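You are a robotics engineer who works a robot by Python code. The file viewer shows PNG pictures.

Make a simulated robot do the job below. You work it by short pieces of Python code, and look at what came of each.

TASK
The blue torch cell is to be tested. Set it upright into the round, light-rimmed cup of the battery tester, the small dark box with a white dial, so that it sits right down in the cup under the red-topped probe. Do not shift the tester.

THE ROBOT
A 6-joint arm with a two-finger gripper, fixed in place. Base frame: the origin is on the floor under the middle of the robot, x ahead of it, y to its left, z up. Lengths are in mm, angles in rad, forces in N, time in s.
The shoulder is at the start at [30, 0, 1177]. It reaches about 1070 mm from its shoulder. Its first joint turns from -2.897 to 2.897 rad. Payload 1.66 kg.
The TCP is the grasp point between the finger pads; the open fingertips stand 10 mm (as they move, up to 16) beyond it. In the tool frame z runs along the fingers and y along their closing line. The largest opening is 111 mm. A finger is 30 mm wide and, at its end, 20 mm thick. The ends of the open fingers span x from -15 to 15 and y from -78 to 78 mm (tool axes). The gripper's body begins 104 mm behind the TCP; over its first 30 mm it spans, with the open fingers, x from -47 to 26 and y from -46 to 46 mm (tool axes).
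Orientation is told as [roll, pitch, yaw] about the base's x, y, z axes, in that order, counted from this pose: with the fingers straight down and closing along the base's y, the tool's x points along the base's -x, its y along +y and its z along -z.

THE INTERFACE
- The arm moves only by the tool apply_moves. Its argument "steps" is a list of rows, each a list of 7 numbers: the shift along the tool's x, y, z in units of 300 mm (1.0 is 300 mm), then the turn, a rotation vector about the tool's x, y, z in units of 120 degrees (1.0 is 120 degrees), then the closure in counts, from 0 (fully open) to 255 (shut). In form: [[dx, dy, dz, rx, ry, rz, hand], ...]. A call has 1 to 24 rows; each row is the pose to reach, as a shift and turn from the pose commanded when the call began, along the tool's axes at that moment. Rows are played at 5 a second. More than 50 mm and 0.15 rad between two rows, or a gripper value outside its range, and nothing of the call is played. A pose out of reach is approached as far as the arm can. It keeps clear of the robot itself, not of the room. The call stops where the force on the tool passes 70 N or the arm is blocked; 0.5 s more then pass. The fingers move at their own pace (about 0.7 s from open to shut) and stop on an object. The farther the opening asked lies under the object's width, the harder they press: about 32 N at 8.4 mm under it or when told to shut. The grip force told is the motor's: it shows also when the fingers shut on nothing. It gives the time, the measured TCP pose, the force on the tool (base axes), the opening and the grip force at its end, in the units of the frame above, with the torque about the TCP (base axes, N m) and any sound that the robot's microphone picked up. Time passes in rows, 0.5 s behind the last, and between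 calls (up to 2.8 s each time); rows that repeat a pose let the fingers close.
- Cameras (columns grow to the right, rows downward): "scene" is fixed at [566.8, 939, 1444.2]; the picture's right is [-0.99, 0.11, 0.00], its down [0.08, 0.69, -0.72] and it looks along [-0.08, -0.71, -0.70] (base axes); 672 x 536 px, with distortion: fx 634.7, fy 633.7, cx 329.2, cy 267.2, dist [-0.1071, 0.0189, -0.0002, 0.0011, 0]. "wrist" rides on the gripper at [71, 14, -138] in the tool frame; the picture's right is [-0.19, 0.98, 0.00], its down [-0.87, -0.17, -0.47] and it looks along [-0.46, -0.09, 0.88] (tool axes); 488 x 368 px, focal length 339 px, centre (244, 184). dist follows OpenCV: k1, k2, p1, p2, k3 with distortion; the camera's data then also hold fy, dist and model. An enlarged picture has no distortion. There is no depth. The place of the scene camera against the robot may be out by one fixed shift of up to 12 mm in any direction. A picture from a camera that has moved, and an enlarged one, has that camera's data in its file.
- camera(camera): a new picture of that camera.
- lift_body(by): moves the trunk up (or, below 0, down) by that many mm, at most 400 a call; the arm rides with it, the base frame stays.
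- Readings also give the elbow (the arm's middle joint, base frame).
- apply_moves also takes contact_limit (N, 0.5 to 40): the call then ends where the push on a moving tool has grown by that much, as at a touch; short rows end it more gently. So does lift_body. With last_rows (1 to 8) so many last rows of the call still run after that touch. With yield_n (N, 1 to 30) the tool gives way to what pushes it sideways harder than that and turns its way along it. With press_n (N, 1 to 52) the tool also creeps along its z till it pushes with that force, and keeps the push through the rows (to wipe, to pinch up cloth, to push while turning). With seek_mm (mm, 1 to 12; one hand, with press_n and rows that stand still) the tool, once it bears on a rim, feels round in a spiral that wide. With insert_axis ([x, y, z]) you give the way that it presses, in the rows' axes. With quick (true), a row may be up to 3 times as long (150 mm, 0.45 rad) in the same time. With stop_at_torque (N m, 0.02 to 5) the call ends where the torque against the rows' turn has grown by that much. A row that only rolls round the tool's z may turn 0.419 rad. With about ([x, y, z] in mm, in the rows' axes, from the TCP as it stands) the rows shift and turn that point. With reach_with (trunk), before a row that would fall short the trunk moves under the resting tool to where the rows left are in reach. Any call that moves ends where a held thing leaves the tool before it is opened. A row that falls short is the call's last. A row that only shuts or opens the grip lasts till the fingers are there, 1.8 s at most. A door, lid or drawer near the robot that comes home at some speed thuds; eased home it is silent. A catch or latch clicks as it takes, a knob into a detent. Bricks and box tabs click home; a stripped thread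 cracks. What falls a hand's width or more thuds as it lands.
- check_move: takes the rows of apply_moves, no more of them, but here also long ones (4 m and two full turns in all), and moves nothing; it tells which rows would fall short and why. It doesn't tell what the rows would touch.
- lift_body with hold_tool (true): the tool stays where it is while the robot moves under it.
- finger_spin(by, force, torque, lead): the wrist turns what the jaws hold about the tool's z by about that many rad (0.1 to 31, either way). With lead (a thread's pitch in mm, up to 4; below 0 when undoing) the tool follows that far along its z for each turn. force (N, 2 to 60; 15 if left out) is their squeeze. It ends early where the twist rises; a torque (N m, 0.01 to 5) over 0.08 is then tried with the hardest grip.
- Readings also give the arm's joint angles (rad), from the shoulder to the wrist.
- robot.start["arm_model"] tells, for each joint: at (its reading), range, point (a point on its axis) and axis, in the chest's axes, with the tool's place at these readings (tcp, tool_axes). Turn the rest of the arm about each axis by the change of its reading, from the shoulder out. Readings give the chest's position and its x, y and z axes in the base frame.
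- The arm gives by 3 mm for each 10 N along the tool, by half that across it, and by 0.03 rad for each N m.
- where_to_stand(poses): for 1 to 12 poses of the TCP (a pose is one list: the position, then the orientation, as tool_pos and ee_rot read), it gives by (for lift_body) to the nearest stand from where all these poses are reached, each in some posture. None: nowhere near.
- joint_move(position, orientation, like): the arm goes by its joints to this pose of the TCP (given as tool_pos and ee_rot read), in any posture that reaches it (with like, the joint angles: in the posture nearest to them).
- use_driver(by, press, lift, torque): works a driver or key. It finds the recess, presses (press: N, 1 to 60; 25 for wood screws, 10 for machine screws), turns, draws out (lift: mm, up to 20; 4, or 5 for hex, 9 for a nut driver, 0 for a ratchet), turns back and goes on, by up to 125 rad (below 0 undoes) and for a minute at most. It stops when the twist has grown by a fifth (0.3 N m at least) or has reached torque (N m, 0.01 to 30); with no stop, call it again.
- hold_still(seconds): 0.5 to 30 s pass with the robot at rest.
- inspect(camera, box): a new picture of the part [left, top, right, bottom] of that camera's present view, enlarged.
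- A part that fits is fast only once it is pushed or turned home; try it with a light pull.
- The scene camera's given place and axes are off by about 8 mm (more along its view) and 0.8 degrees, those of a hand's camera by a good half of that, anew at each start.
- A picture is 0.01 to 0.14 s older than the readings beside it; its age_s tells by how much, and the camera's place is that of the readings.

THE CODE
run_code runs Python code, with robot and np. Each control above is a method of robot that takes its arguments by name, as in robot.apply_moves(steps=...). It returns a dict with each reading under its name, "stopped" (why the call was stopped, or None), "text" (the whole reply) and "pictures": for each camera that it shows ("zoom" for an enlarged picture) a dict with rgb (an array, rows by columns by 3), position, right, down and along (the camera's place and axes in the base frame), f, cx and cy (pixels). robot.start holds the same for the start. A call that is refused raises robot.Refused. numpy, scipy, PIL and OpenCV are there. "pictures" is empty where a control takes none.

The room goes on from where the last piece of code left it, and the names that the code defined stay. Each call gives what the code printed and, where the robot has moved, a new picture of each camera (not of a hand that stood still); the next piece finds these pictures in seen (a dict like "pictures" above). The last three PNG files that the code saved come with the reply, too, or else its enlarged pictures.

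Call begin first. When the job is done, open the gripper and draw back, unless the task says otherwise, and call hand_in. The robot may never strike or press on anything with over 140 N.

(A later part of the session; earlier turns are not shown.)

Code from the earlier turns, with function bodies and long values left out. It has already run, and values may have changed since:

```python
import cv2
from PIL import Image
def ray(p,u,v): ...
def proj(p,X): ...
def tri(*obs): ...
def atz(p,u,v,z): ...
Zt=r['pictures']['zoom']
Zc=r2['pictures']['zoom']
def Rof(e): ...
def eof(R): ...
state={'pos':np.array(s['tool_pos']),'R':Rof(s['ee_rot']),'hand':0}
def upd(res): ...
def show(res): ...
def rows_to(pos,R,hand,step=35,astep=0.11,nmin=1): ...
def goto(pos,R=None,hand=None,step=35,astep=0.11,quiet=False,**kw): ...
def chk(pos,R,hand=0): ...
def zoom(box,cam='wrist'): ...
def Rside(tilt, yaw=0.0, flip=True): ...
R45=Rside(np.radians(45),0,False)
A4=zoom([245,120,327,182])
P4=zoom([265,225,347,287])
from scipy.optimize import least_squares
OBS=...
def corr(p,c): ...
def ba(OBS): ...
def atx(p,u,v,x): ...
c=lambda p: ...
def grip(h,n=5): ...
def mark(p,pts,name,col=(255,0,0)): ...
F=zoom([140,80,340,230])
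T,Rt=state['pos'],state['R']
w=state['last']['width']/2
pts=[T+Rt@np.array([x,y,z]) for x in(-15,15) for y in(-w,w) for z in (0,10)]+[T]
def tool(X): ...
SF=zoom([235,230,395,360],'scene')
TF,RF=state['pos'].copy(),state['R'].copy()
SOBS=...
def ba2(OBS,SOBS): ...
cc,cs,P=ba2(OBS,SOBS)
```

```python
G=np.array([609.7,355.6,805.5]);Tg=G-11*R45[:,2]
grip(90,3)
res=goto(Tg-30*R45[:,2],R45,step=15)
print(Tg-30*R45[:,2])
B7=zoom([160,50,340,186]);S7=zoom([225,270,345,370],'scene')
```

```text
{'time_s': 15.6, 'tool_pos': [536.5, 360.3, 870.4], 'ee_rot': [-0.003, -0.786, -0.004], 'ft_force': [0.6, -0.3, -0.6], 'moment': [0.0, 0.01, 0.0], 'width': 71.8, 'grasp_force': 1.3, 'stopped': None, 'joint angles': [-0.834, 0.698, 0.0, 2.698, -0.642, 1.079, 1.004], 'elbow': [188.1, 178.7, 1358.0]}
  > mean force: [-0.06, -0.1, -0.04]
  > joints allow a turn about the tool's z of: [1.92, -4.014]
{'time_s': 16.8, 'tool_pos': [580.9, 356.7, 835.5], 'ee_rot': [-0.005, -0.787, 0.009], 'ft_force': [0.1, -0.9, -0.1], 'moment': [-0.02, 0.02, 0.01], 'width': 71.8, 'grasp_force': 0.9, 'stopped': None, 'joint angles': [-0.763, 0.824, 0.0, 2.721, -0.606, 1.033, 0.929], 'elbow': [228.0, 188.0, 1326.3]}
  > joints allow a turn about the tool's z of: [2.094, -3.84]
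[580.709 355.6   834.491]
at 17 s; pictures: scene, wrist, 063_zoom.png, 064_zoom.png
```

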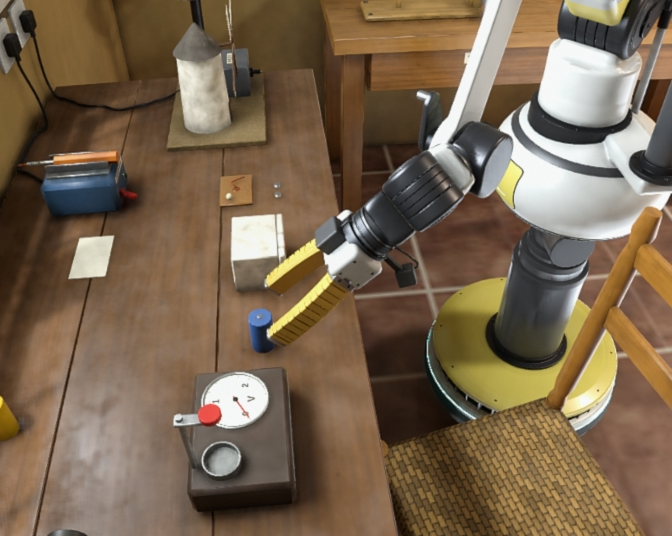

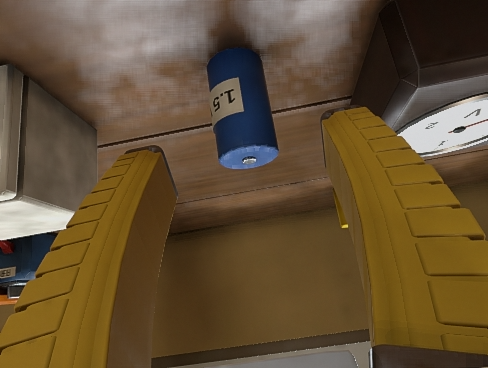

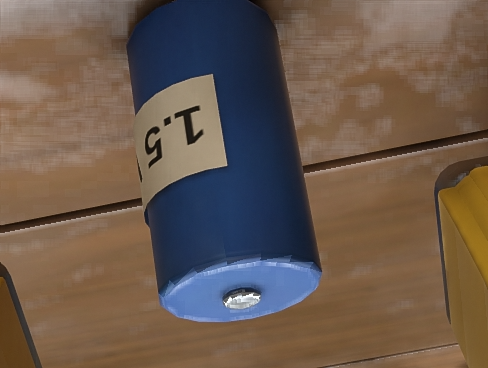

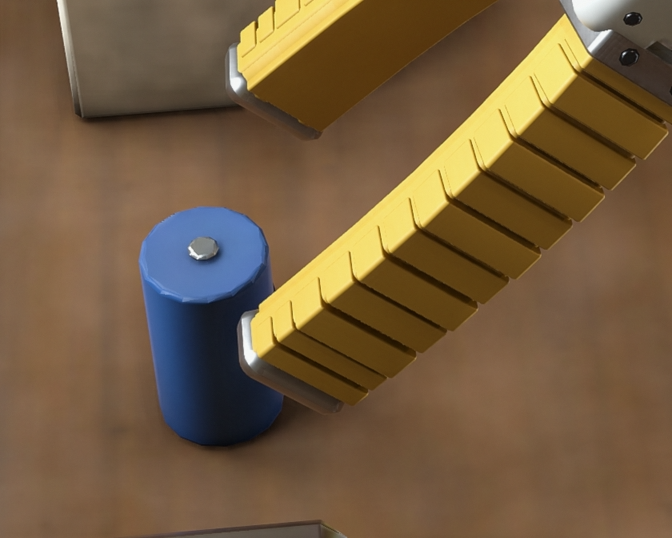

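```python
print(proj(c(B7),P['nub']),'seen 242,301', atx(c(B7),242,301,609.7))
res=goto(Tg,R45,step=8,contact_limit=6)
print(Tg)
B8=zoom([160,70,340,206]);S8=zoom([225,270,345,370],'scene')
print(proj(c(B8),P['nub']))
```

```text
[242.994 300.971] seen 242,301 [609.7   355.453 817.968]
{'time_s': 18.4, 'tool_pos': [599.6, 357.0, 813.6], 'ee_rot': [0.008, -0.788, -0.011], 'ft_force': [-0.6, 0.2, 0.8], 'moment': [-0.03, 0.02, -0.01], 'width': 71.8, 'grasp_force': 1.1, 'stopped': None, 'joint angles': [-0.735, 0.895, 0.0, 2.731, -0.593, 1.018, 0.916], 'elbow': [245.2, 194.3, 1302.6]}
  > joints allow a turn about the tool's z of: [2.094, -3.84]
[601.922 355.6   813.278]
[255.574 327.956]
at 18 s; pictures: scene, wrist, 067_zoom.png, 068_zoom.png
```

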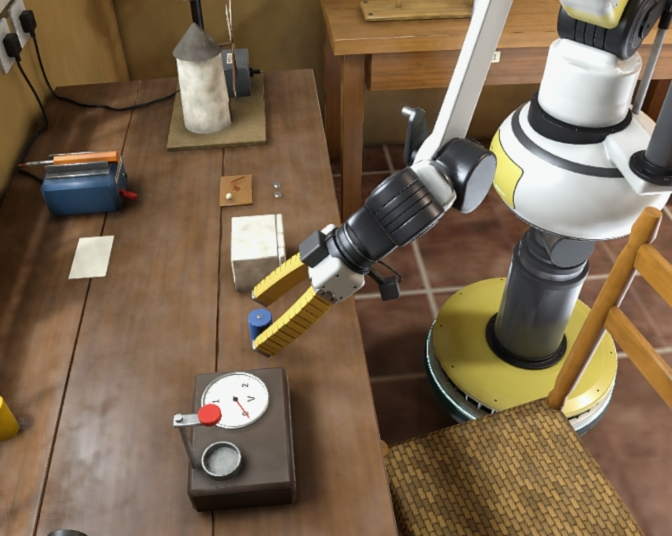

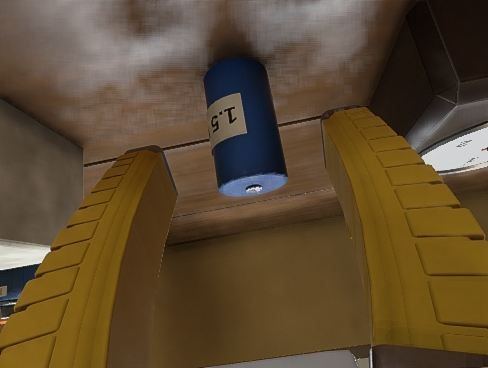

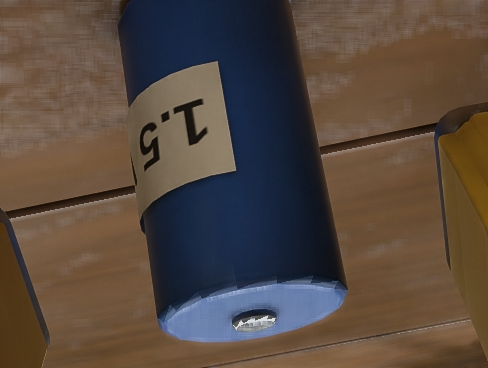

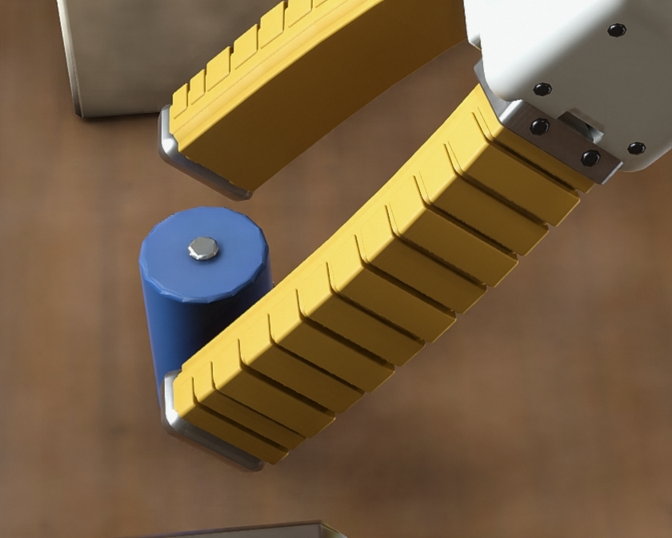

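```python
def nudge(d,hand=None,n=None,rv=(0,0,0),hold=2,quiet=False,**kw):
    if hand is None:hand=state['hand']
    state['hand']=hand
    dt=state['R'].T@np.array(d,float);rt=state['R'].T@np.array(rv,float)
    if n is None:n=max(1,int(np.ceil(np.linalg.norm(d)/8)))
    rows=[list(map(float,np.r_[dt*k/n/300,rt*k/n/np.radians(120)]))+[hand] for k in range(1,n+1)]
    rows+=[rows[-1]]*hold
    res=robot.apply_moves(steps=rows,**kw);upd(res)
    if not quiet:show(res)
    return res
grip(150,5)
print(Tg-state['pos'], 'tip centre',state['pos']+16*state['R'][:,2])
```

```text
{'time_s': 20.0, 'tool_pos': [599.5, 356.9, 813.7], 'ee_rot': [0.008, -0.788, -0.012], 'ft_force': [0.1, -0.2, 0.0], 'moment': [-0.01, -0.01, 0.03], 'width': 46.4, 'grasp_force': 2.0, 'stopped': None, 'joint angles': [-0.735, 0.895, 0.0, 2.731, -0.593, 1.018, 0.916], 'elbow': [246.8, 194.0, 1306.9]}
  > mean force: [-0.02, 0.14, 0.03]
  > joints allow a turn about the tool's z of: [2.094, -3.84]
[ 2.422 -1.3   -0.422] tip centre [610.843 356.892 802.416]
at 20 s; pictures: scene, wrist
```

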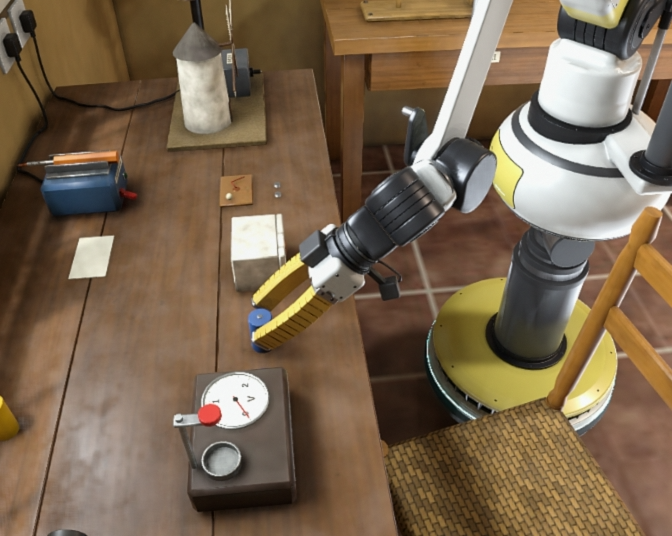

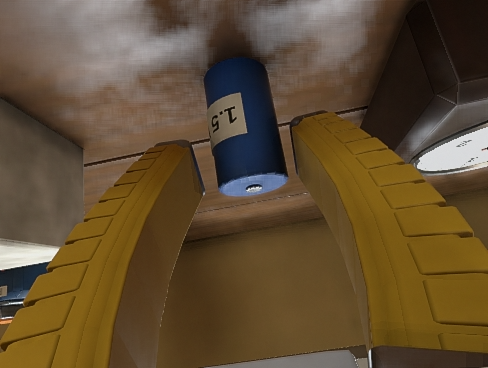

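```python
nudge([2.6,-1.4,0])
print(Tg-state['pos'])
B9=zoom([160,45,340,205])
res=robot.apply_moves(steps=[[0,0,0,0,0,0,h] for h in (165,175,185,195,205,215,215,215)]);upd(res);show(res);state['hand']=215
B10=zoom([160,45,340,205]);S10=zoom([225,270,345,370],'scene')
```

```text
{'time_s': 20.7, 'tool_pos': [603.0, 353.8, 813.8], 'ee_rot': [0.008, -0.788, -0.012], 'ft_force': [0.6, 0.5, 0.6], 'moment': [0.02, 0.03, 0.0], 'width': 46.4, 'grasp_force': 1.7, 'stopped': None, 'joint angles': [-0.73, 0.895, 0.0, 2.728, -0.59, 1.014, 0.911], 'elbow': [248.1, 195.3, 1306.4]}
  > mean force: [-0.16, 0.37, 0.27]
  > joints allow a turn about the tool's z of: [2.094, -3.84]
[-1.078  1.8   -0.522]
{'time_s': 23.7, 'tool_pos': [603.0, 353.9, 813.8], 'ee_rot': [0.006, -0.788, -0.011], 'ft_force': [-0.7, 0.3, 0.5], 'moment': [0.01, 0.04, -0.03], 'width': 28.0, 'grasp_force': 29.7, 'stopped': None, 'joint angles': [-0.73, 0.895, 0.0, 2.728, -0.59, 1.014, 0.911], 'elbow': [248.1, 195.3, 1306.4]}
  > mean force: [0.19, 0.08, 0.16]
  > joints allow a turn about the tool's z of: [2.094, -3.84]
at 24 s; pictures: scene, wrist, 073_zoom.png, 075_zoom.png, 076_zoom.png
```

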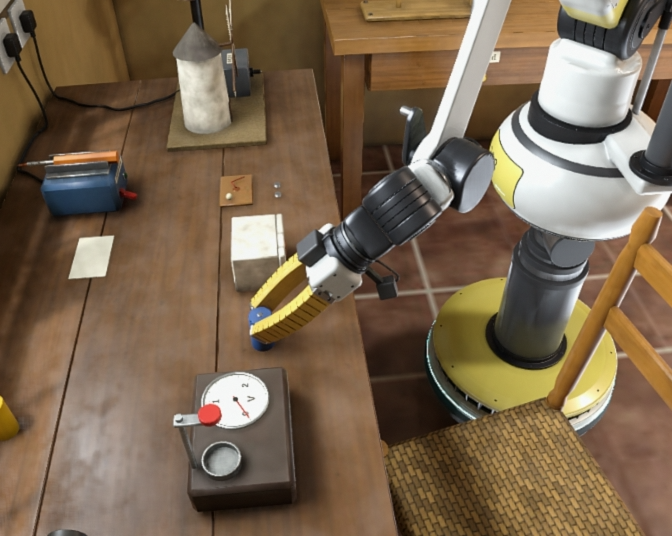

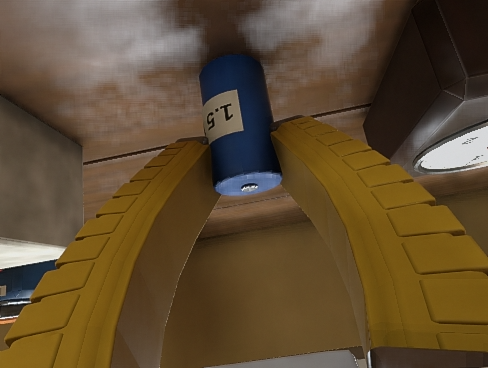

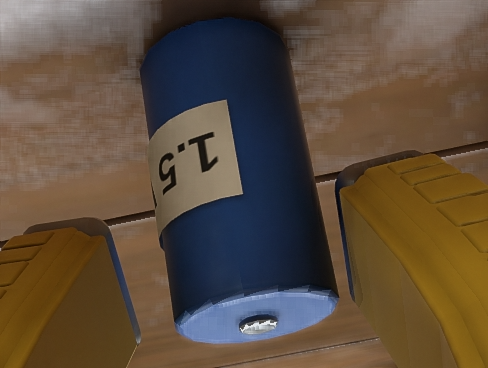

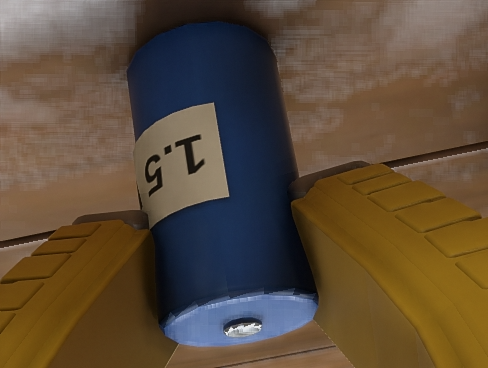

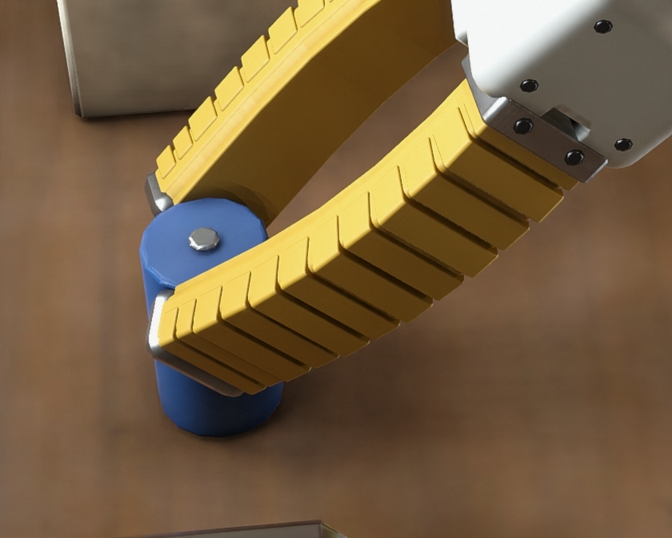

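```python
Tgr,Rgr=state['pos'].copy(),state['R'].copy()
nubw=atx(c(B10),243,329,609.7);print('nub now',nubw, atz(corr(S10,cs),204,238,818),'before',atz(corr(S8,cs),203,247,818))
nub_t=tool(nubw);up_t=Rgr.T@[0,0,1];print(nub_t,up_t)
print('base near',atx(c(B10),200,23,609.7-16.3))
res=nudge([0,0,25],n=5,hold=3)
res=nudge([-30,0,50],n=5,hold=4)
B11=zoom([160,45,340,205])
```

```text
nub now [609.7   353.792 817.866] [609.623 352.858 818.   ] before [609.922 355.868 818.   ]
[-7.608 -0.045  1.883] [-0.709  0.004 -0.705]
base near [593.4   356.297 760.018]
{'time_s': 25.4, 'tool_pos': [603.7, 353.2, 838.1], 'ee_rot': [0.006, -0.788, -0.011], 'ft_force': [0.3, 0.5, -1.6], 'moment': [0.02, 0.0, 0.0], 'width': 28.0, 'grasp_force': 29.7, 'stopped': None, 'joint angles': [-0.728, 0.836, 0.0, 2.683, -0.588, 1.014, 0.909], 'elbow': [235.9, 184.4, 1323.4]}
  > mean force: [0.06, -0.24, -0.73]
  > joints allow a turn about the tool's z of: [2.094, -3.84]
{'time_s': 27.3, 'tool_pos': [573.7, 354.4, 888.2], 'ee_rot': [0.006, -0.788, -0.011], 'ft_force': [-0.6, 0.8, -1.6], 'moment': [0.03, 0.03, 0.01], 'width': 27.6, 'grasp_force': 29.4, 'stopped': None, 'joint angles': [-0.768, 0.684, 0.0, 2.615, -0.609, 1.037, 0.946], 'elbow': [200.9, 162.9, 1362.9]}
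  > mean force: [-0.08, -0.01, -0.9]
  > joints allow a turn about the tool's z of: [1.92, -3.84]
at 27 s; pictures: scene, wrist, 080_zoom.png
```

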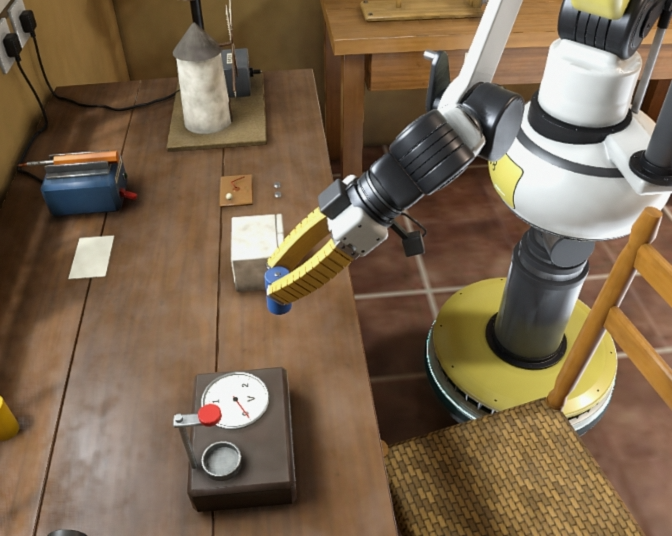

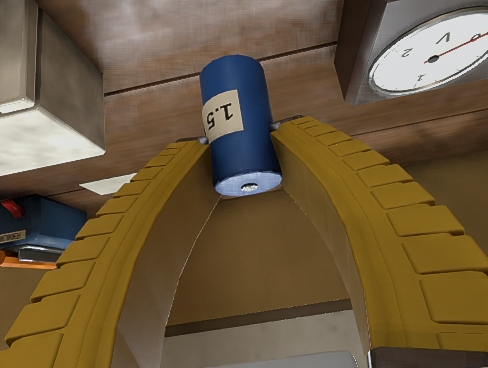

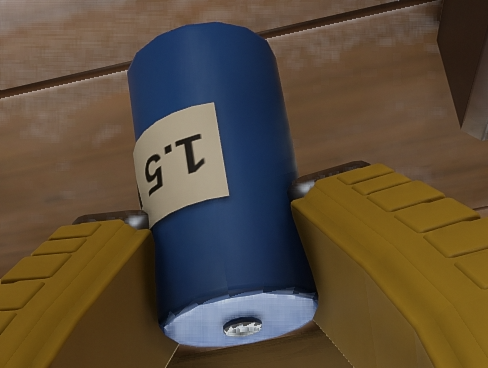

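```python
res=nudge([0,566.6-state['pos'][1],5],n=14,hold=4)
def cellpts():
    nb=state['pos']+state['R']@nub_t;up=state['R']@up_t
    return nb,nb-58*up,up
print(*cellpts())
W12=robot.camera(camera='wrist')['pictures']['wrist']
B12=zoom([160,45,340,205]);S12=zoom([160,350,330,500],'scene')
print('tip',atx(c(P4),230,121,P['red'][0]))
```

```text
{'time_s': 31.0, 'tool_pos': [573.5, 565.9, 894.5], 'ee_rot': [0.006, -0.788, -0.011], 'ft_force': [0.0, -0.4, -1.2], 'moment': [0.03, 0.01, -0.03], 'width': 27.6, 'grasp_force': 29.3, 'stopped': None, 'joint angles': [-0.997, 0.96, 0.0, 2.251, -0.7, 1.176, 1.15], 'elbow': [198.3, 258.8, 1287.9]}
  > mean force: [0.2, -0.03, -1.22]
  > joints allow a turn about the tool's z of: [1.745, -4.014]
[580.2   565.792 898.566] [580.2   565.792 840.566] [ 0. -0.  1.]
tip [656.595 566.888 892.821]
at 31 s; pictures: scene, wrist, 084_zoom.png, 085_zoom.png
```

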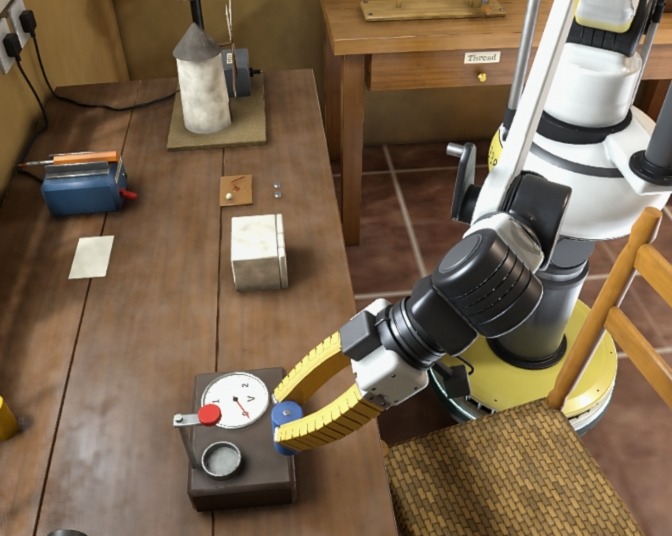

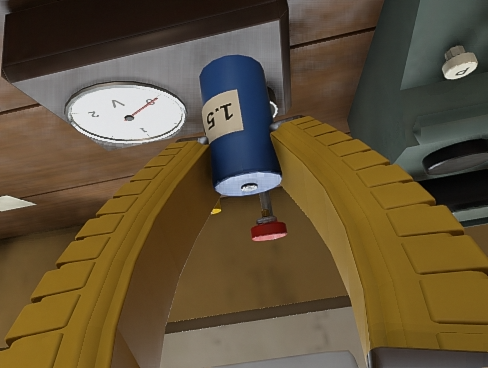

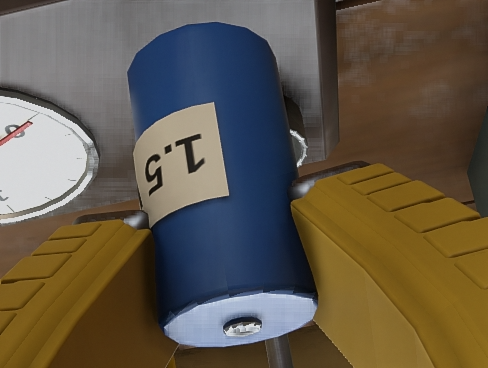

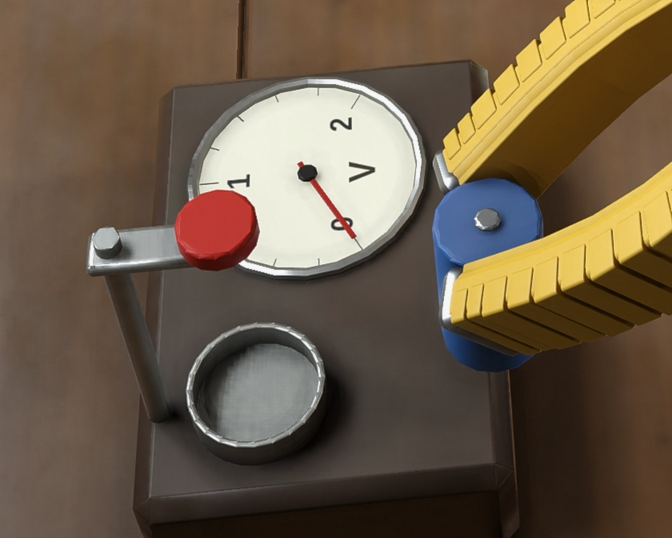

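```python
cS=lambda p:corr(p,cs)
nb,bs,up=cellpts()
print('nub pred',proj(cS(S12),nb),'seen 487,218; cup',proj(cS(S12),P['cup']),'seen 256,385; red',proj(c(W12),P['red']))
res=nudge([30,0.6,882-state['pos'][2]],n=6,hold=4,contact_limit=4)
print(*cellpts())
B13=zoom([160,45,340,250]);S13=zoom([160,380,300,500],'scene')
nb,bs,up=cellpts();print(proj(cS(S13),nb))
```

```text
nub pred [484.4   223.558] seen 487,218; cup [255.443 384.068] seen 256,385; red [268.334 240.966]
{'time_s': 33.3, 'tool_pos': [602.0, 566.1, 880.4], 'ee_rot': [0.006, -0.788, -0.011], 'ft_force': [-0.2, 0.2, -1.5], 'moment': [0.04, 0.04, 0.03], 'width': 27.6, 'grasp_force': 29.2, 'stopped': None, 'joint angles': [-0.962, 1.019, 0.0, 2.232, -0.689, 1.154, 1.121], 'elbow': [212.5, 259.1, 1268.9]}
  > mean force: [0.06, -0.06, -1.22]
  > joints allow a turn about the tool's z of: [1.745, -4.014]
[608.7   565.992 884.466] [608.7   565.992 826.466] [ 0. -0.  1.]
[469.017 191.487]
at 33 s; pictures: scene, wrist, 088_zoom.png, 089_zoom.png
```

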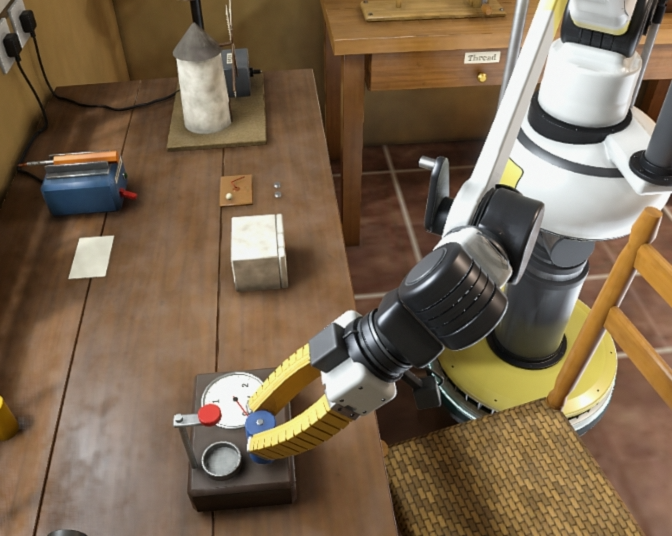

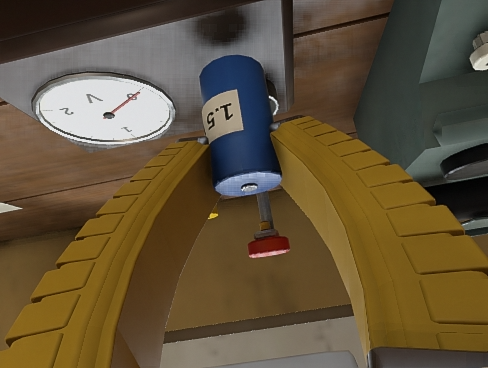

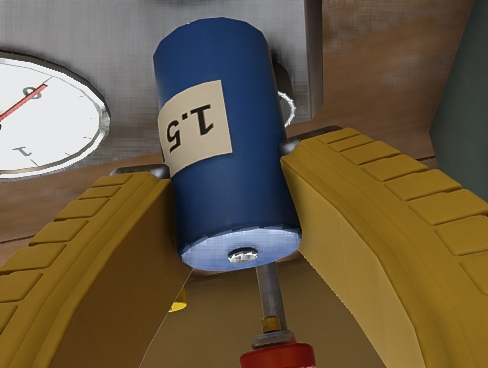

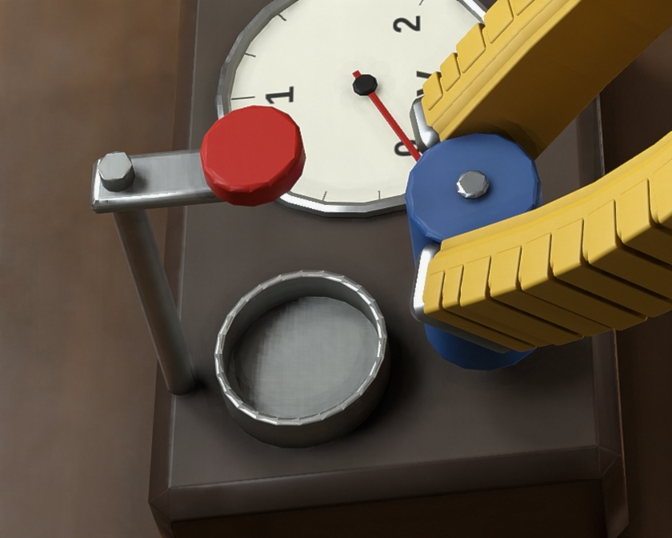

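```python
print('nub',tri((cS(S13),472,184),(c(B13),243,256)))
print('tip',atx(c(B13),269,316,656.6))
print('cup by scene',atz(cS(S13),301,347,821),'red',atz(cS(S13),252,150,910.8))
print('cup right edge',atx(c(B13),296,108,656.6))
res=nudge([14,1.2,0.3],n=4,hold=3,contact_limit=3)
print(*cellpts())
B14=zoom([160,45,340,280]);S14=zoom([160,380,300,500],'scene')
```

```text
nub (array([607.817, 565.32 , 884.425]), [1.18, 1.18])
tip [656.6   567.144 890.756]
cup by scene [656.539 566.568 821.   ] red [656.587 566.828 910.8  ]
cup right edge [656.6   588.318 820.926]
{'time_s': 34.9, 'tool_pos': [617.5, 568.5, 880.0], 'ee_rot': [0.006, -0.788, -0.011], 'ft_force': [0.1, 0.8, -1.8], 'moment': [0.0, -0.01, -0.03], 'width': 27.6, 'grasp_force': 29.6, 'stopped': None, 'joint angles': [-0.944, 1.04, 0.0, 2.208, -0.682, 1.143, 1.107], 'elbow': [218.2, 261.5, 1262.9]}
  > mean force: [-0.04, -0.12, -1.17]
  > joints allow a turn about the tool's z of: [1.92, -4.014]
[624.2   568.392 884.066] [624.2   568.392 826.066] [ 0. -0.  1.]
at 35 s; pictures: scene, wrist, 092_zoom.png, 093_zoom.png
```

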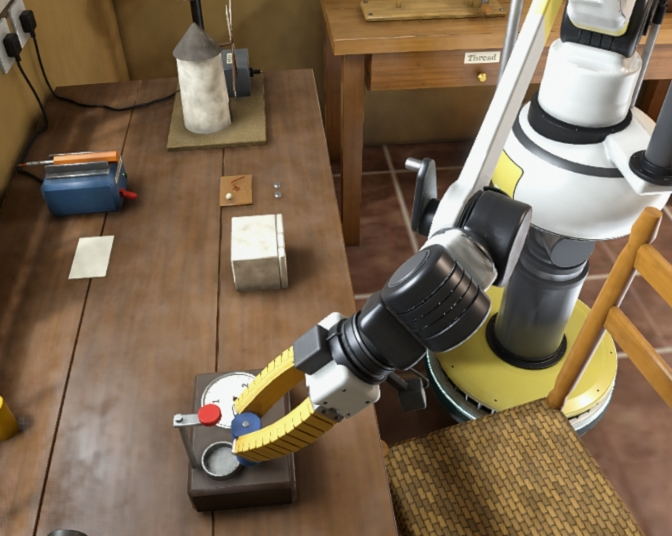

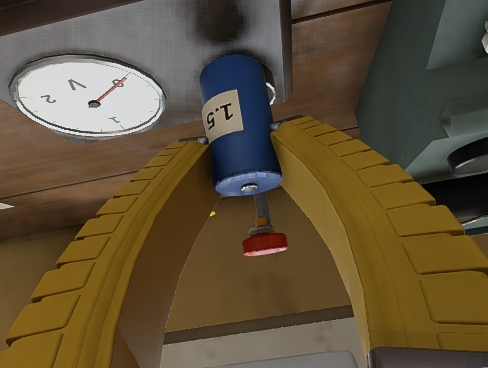

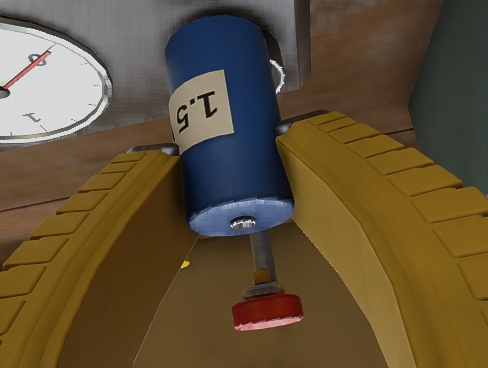

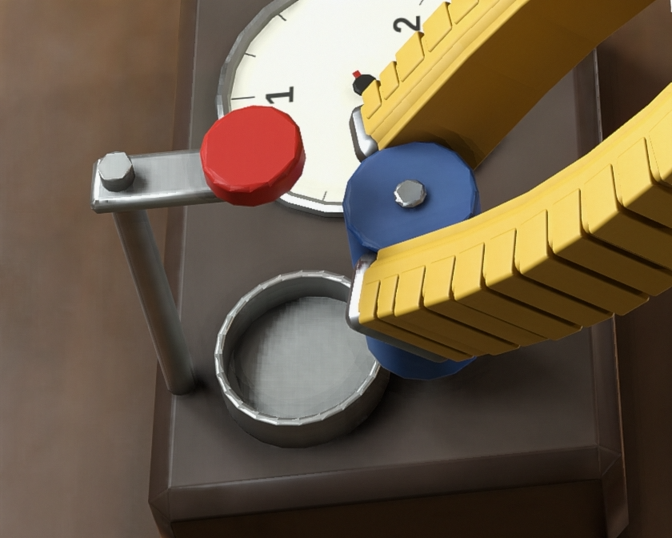

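```python
res=nudge([32.5,-0.6,0],n=10,hold=3,contact_limit=3)
print(*cellpts())
B15=zoom([160,45,340,280]);S15=zoom([160,380,300,500],'scene')
```

```text
{'time_s': 37.7, 'tool_pos': [650.9, 566.8, 881.2], 'ee_rot': [0.006, -0.788, -0.011], 'ft_force': [-0.5, 0.6, -0.7], 'moment': [0.01, 0.0, 0.02], 'width': 27.6, 'grasp_force': 29.3, 'stopped': None, 'joint angles': [-0.908, 1.086, 0.0, 2.154, -0.668, 1.121, 1.075], 'elbow': [234.7, 262.6, 1247.1]}
  > mean force: [-0.02, 0.23, -1.32]
  > joints allow a turn about the tool's z of: [1.92, -4.014]
[657.6   566.692 885.266] [657.6   566.692 827.266] [ 0. -0.  1.]
at 38 s; pictures: scene, wrist, 096_zoom.png, 097_zoom.png
```

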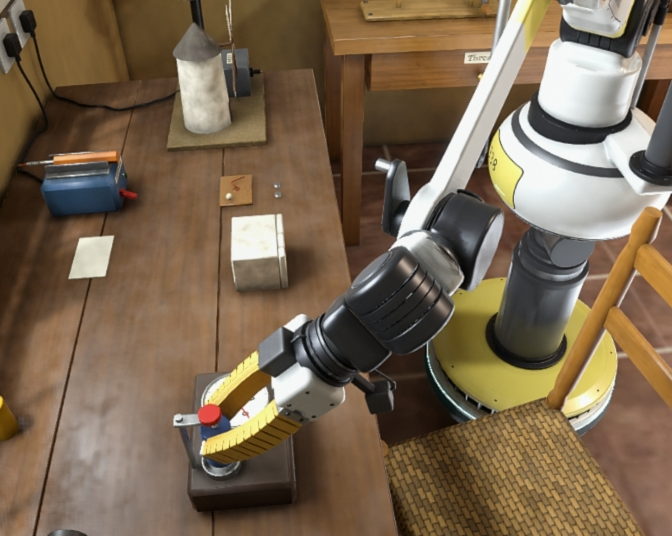

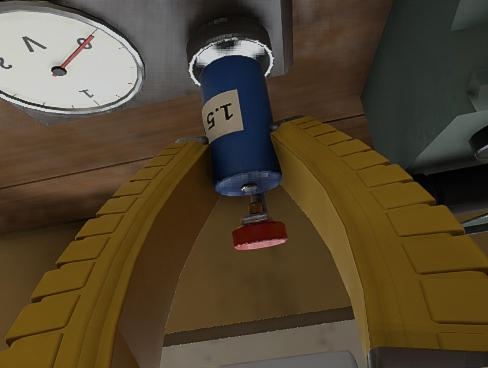

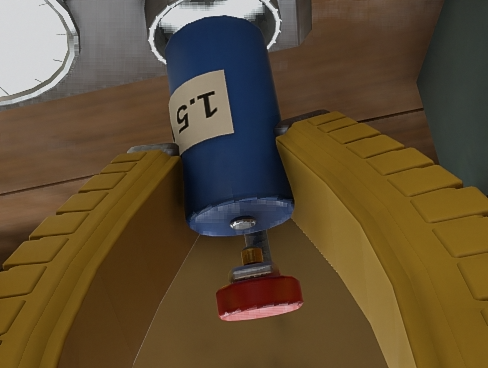

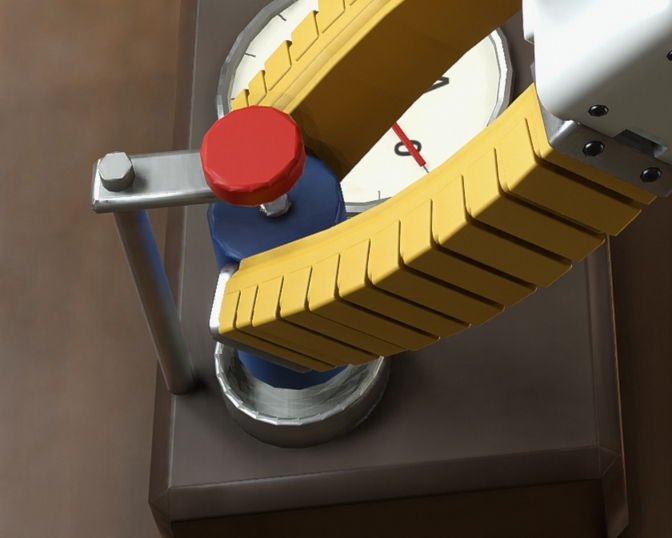

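```python
n15=tri((cS(S15),274,204),(c(B15),243,224));print('nub',n15)
print('base front',atz(cS(S15),296,389,827.3))
dx=np.clip(656.6-n15[0][0],-1.5,1.5);print(dx)
res=nudge([dx*0.7,0,-9],n=6,hold=3,contact_limit=2.5)
print(*cellpts())
B16=zoom([160,25,310,140]);S16=zoom([180,410,270,490],'scene')
```

```text
nub (array([654.801, 566.287, 885.446]), [0.73, 0.73])
base front [656.55  581.591 827.3  ]
1.5
{'time_s': 39.7, 'tool_pos': [651.4, 567.4, 871.5], 'ee_rot': [0.006, -0.788, -0.011], 'ft_force': [-0.9, -0.1, -1.4], 'moment': [0.01, 0.02, 0.03], 'width': 27.6, 'grasp_force': 29.2, 'stopped': None, 'joint angles': [-0.908, 1.103, 0.0, 2.164, -0.668, 1.119, 1.073], 'elbow': [233.6, 261.1, 1240.0]}
  > mean force: [-0.21, 0.41, -1.33]
  > joints allow a turn about the tool's z of: [1.92, -4.014]
[658.1   567.292 875.566] [658.1   567.292 817.566] [ 0. -0.  1.]
at 40 s; pictures: scene, wrist, 100_zoom.png, 101_zoom.png
```

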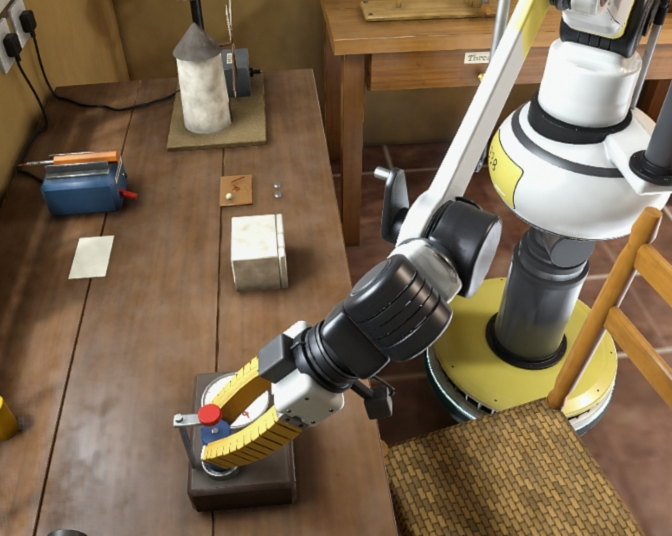

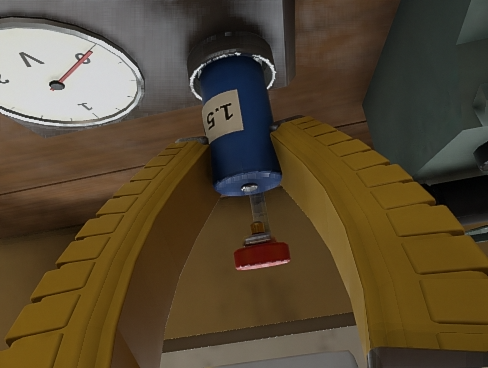

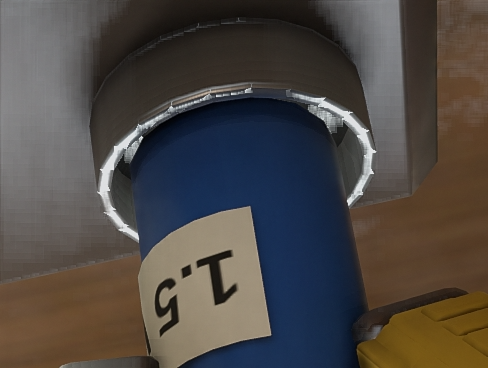

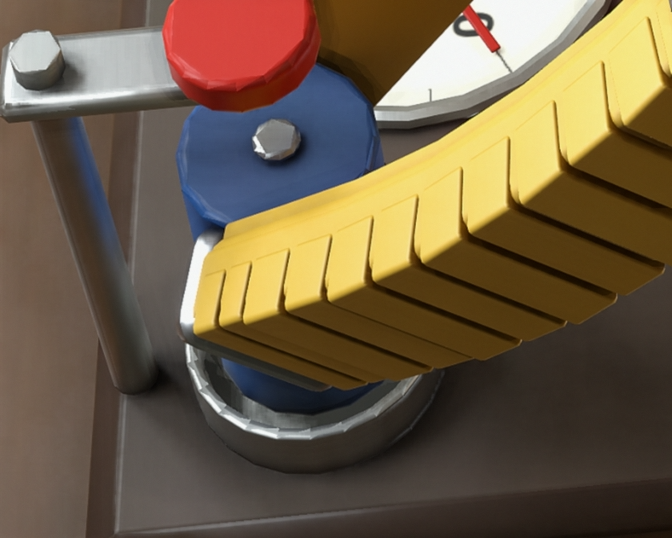

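```python
res=nudge([0,0,-12],n=16,hold=0,contact_limit=2.5)
print(*cellpts())
res=robot.hold_still(seconds=1);upd(res);show(res)
B17=zoom([160,25,340,205]);S17=zoom([180,410,270,490],'scene')
```

```text
{'time_s': 41.7, 'tool_pos': [651.2, 568.2, 867.5], 'ee_rot': [0.006, -0.788, -0.011], 'ft_force': [0.3, 0.6, 0.4], 'moment': [0.0, 0.0, 0.01], 'width': 27.8, 'grasp_force': 29.3, 'stopped': "stopped in row 7: the force on the tool changed by as much as was asked; the commanded pose now lies on the row's line, as far along as the tool got", 'joint angles': [-0.908, 1.11, 0.0, 2.169, -0.668, 1.119, 1.073], 'elbow': [237.7, 264.7, 1239.9]}
  > joints allow a turn about the tool's z of: [1.92, -4.014]
  > stopped in row 7: the force on the tool changed by as much as was asked; the commanded pose now lies on the row's line, as far along as the tool got
[657.9   568.092 871.566] [657.9   568.092 813.566] [ 0. -0.  1.]
{'time_s': 42.7, 'tool_pos': [651.2, 568.2, 867.5], 'ee_rot': [0.006, -0.788, -0.011], 'ft_force': [0.3, -0.8, -1.2], 'moment': [-0.01, 0.01, 0.03], 'width': 27.8, 'grasp_force': 29.6, 'stopped': None, 'joint angles': [-0.908, 1.11, 0.0, 2.169, -0.668, 1.119, 1.073], 'elbow': [237.7, 264.7, 1239.9]}
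  > mean force: [0.04, -0.14, 0.0]
at 43 s; pictures: scene, wrist, 105_zoom.png, 106_zoom.png
```

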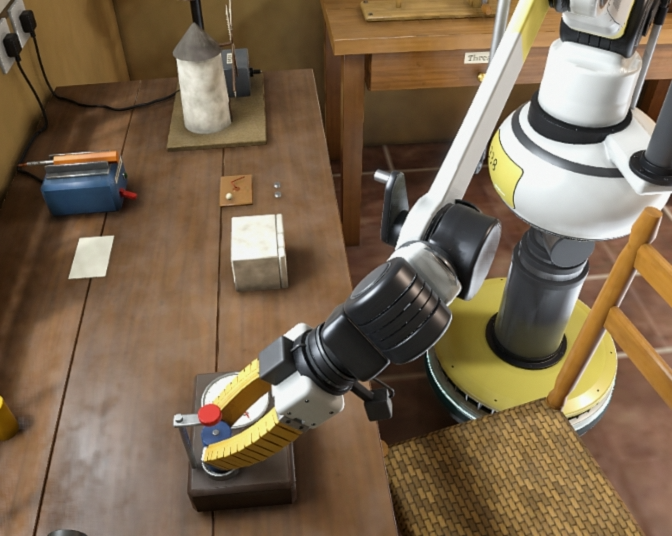

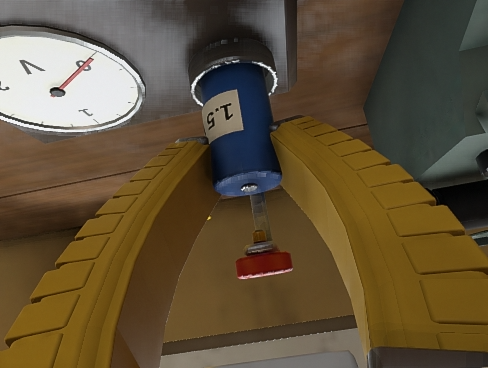

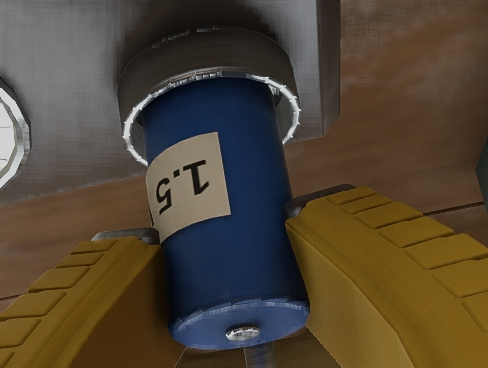

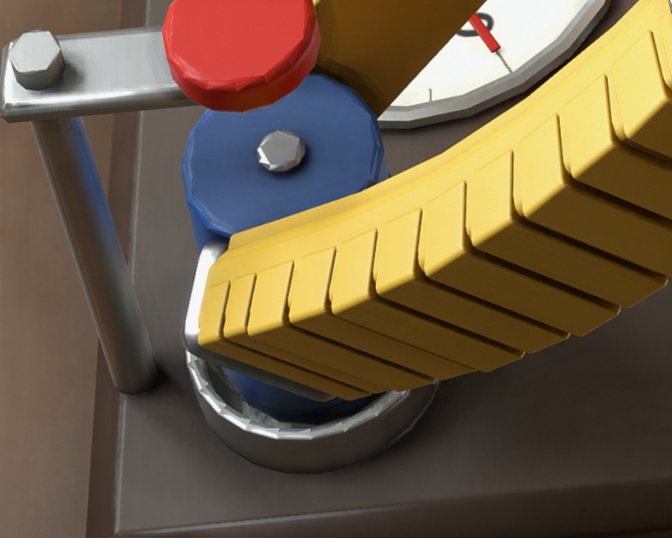

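```python
print('floor far edge (A4)',atx(c(A4),243,203,656.6+19.3),'far rim',atx(c(A4),243,273,656.6+20))
o,d=ray(cS(S13),318,297); yy=566.6-19.3
print('floor far edge (scene)',o+d*(yy-o[1])/d[1])
print('nub',tri((cS(S17),281,150),(c(B17),242,334)))
print('table level from cell', atx(c(B9),213,19,609.7-16.3), atx(c(B9),259,325,609.7))
```

```text
floor far edge (A4) [675.9   567.642 812.389] far rim [676.6   565.756 822.695]
floor far edge (scene) [653.825 547.3   811.84 ]
nub (array([655.124, 566.539, 872.787]), [1.21, 1.21])
table level from cell [593.4   358.905 759.744] [609.7   356.915 817.609]
at 43 s; pictures: none, as the robot has not moved
```

```python
res=nudge([0,0,-1.2],n=4,hold=4,contact_limit=5)
print(*cellpts())
```

```text
{'time_s': 44.5, 'tool_pos': [651.1, 568.2, 867.4], 'ee_rot': [0.008, -0.788, -0.011], 'ft_force': [0.4, -0.2, 2.4], 'moment': [-0.02, 0.06, 0.01], 'width': 27.8, 'grasp_force': 29.8, 'stopped': None, 'joint angles': [-0.908, 1.11, 0.0, 2.171, -0.668, 1.119, 1.075], 'elbow': [235.5, 264.1, 1238.7]}
  > mean force: [0.62, 0.02, 2.67]
  > joints allow a turn about the tool's z of: [1.92, -4.014]
[657.8   568.096 871.466] [657.801 568.178 813.466] [-0.    -0.001  1.   ]
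at 45 s; pictures: scene, wrist
```

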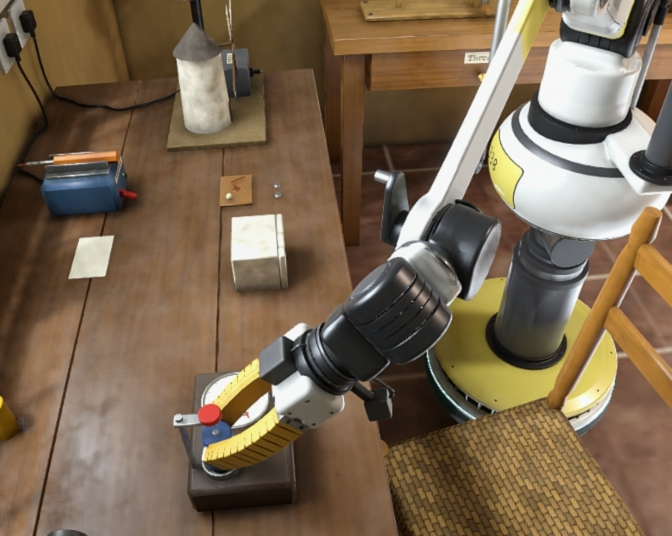

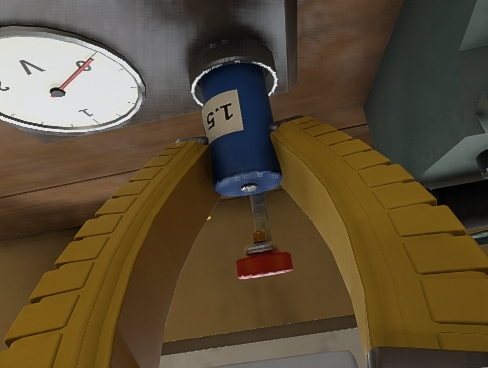

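```python
res=robot.apply_moves(steps=[[0,0,0,0,0,0,h] for h in (200,190,180,170,155,135,105,105,105)]);upd(res);show(res);state['hand']=105
B18=zoom([160,25,340,205]);S18=zoom([180,410,270,490],'scene')
```

```text
{'time_s': 47.3, 'tool_pos': [650.8, 567.9, 866.8], 'ee_rot': [0.004, -0.786, -0.009], 'ft_force': [-0.5, 0.0, -0.3], 'moment': [0.02, -0.04, -0.02], 'width': 65.1, 'grasp_force': 1.5, 'stopped': None, 'joint angles': [-0.908, 1.112, 0.0, 2.169, -0.67, 1.121, 1.073], 'elbow': [238.2, 265.6, 1239.2]}
  > mean force: [0.02, 0.0, 0.49]
  > joints allow a turn about the tool's z of: [1.92, -4.014]
at 47 s; pictures: scene, wrist, 111_zoom.png, 112_zoom.png
```

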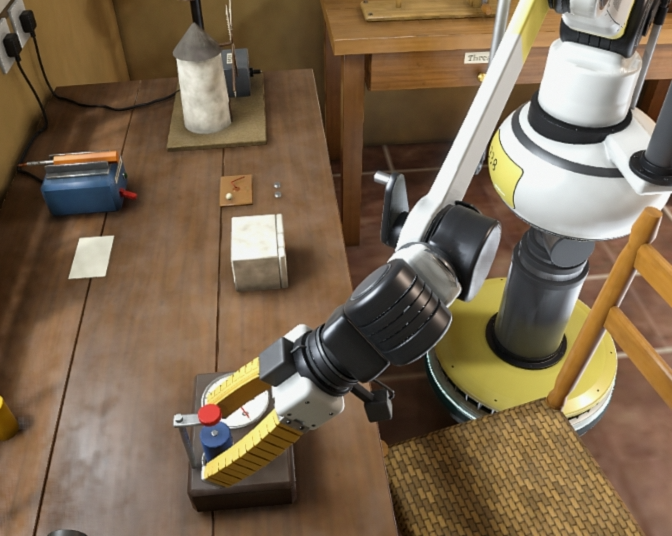

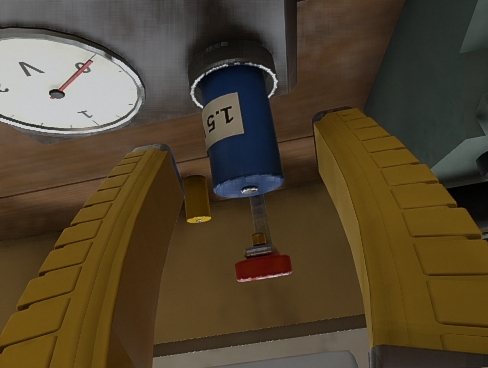

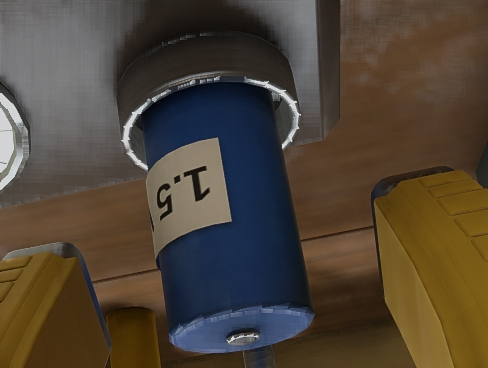

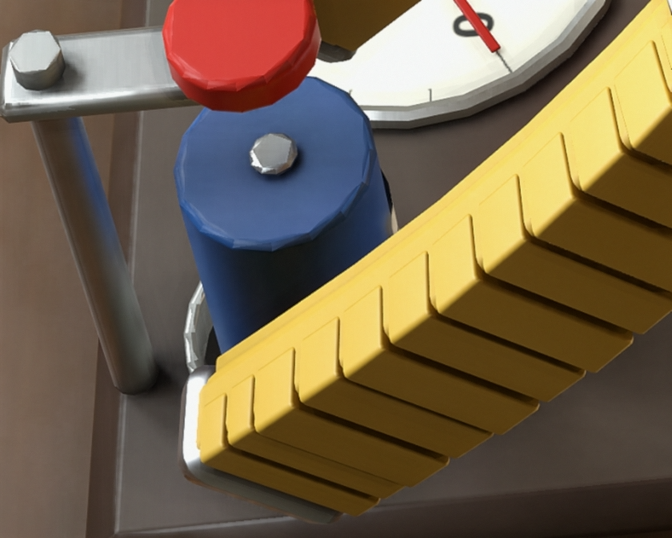

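```python
res=nudge([-60,0,15],n=8,hold=1,contact_limit=4)
B19=zoom([170,50,340,280])
if not res['stopped']:
    res=nudge([-60,-20,70],n=6,hold=0,quiet=True)
    res=grip(0,3)
S20=zoom([150,350,330,520],'scene')
print('nub',tri((cS(S18),273,153),(c(B18),243,338)))
a=cv2.cvtColor(Zt['rgb'],cv2.COLOR_RGB2GRAY).astype(np.float32);b=cv2.cvtColor(S20['rgb'],cv2.COLOR_RGB2GRAY).astype(np.float32)
for nm,(x0,y0,x1,y1) in {'dial':(290,60,490,190),'corner':(430,390,520,490),'corner2':(165,420,260,515),'bolt':(125,190,200,250)}.items():
    m=cv2.matchTemplate(b[y0-10:y1+10,x0-10:x1+10],a[y0:y1,x0:x1],cv2.TM_CCOEFF_NORMED);print(nm,np.array(cv2.minMaxLoc(m)[3])-10,m.max())
```

```text
{'time_s': 50.2, 'tool_pos': [591.7, 568.3, 881.3], 'ee_rot': [0.004, -0.786, -0.009], 'ft_force': [0.0, -0.4, -0.7], 'moment': [0.0, 0.0, 0.01], 'width': 65.1, 'grasp_force': 1.1, 'stopped': None, 'joint angles': [-0.977, 1.005, 0.0, 2.244, -0.695, 1.164, 1.133], 'elbow': [205.6, 260.1, 1274.7]}
  > joints allow a turn about the tool's z of: [1.745, -4.014]
{'time_s': 53.3, 'tool_pos': [531.4, 546.1, 949.0], 'ee_rot': [0.004, -0.786, -0.009], 'ft_force': [0.6, 1.1, -0.1], 'moment': [0.0, -0.03, -0.02], 'width': 111.0, 'grasp_force': 0.0, 'stopped': None, 'joint angles': [-1.035, 0.778, 0.0, 2.232, -0.712, 1.203, 1.18], 'elbow': [162.2, 225.5, 1339.8]}
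  > mean force: [0.07, 0.17, 0.19]
  > joints allow a turn about the tool's z of: [1.745, -4.189]
nub (array([656.488, 566.512, 872.341]), [1.06, 1.06])
dial [0 0] 0.99847513
corner [0 0] 0.9953372
corner2 [0 0] 0.9987771
bolt [0 0] 0.9966081
at 53 s; pictures: scene, wrist, 115_zoom.png, 118_zoom.png
```

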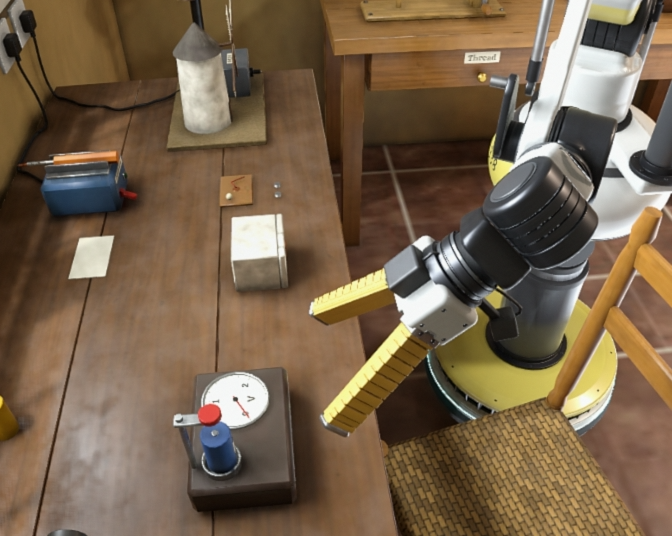

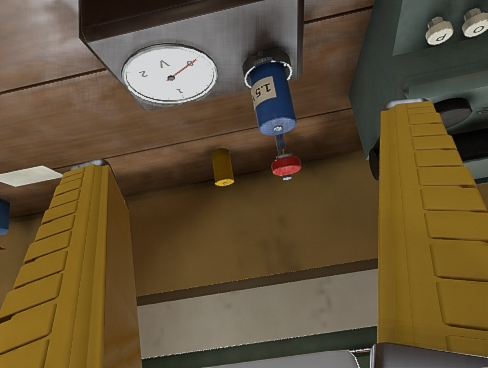

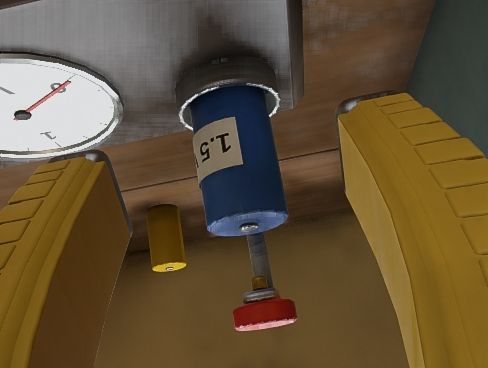

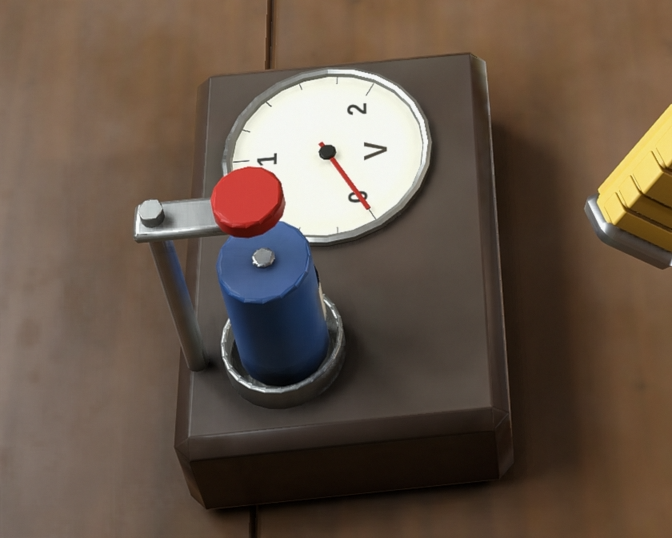

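Request:
hand_in()

```text
Handed in.
```

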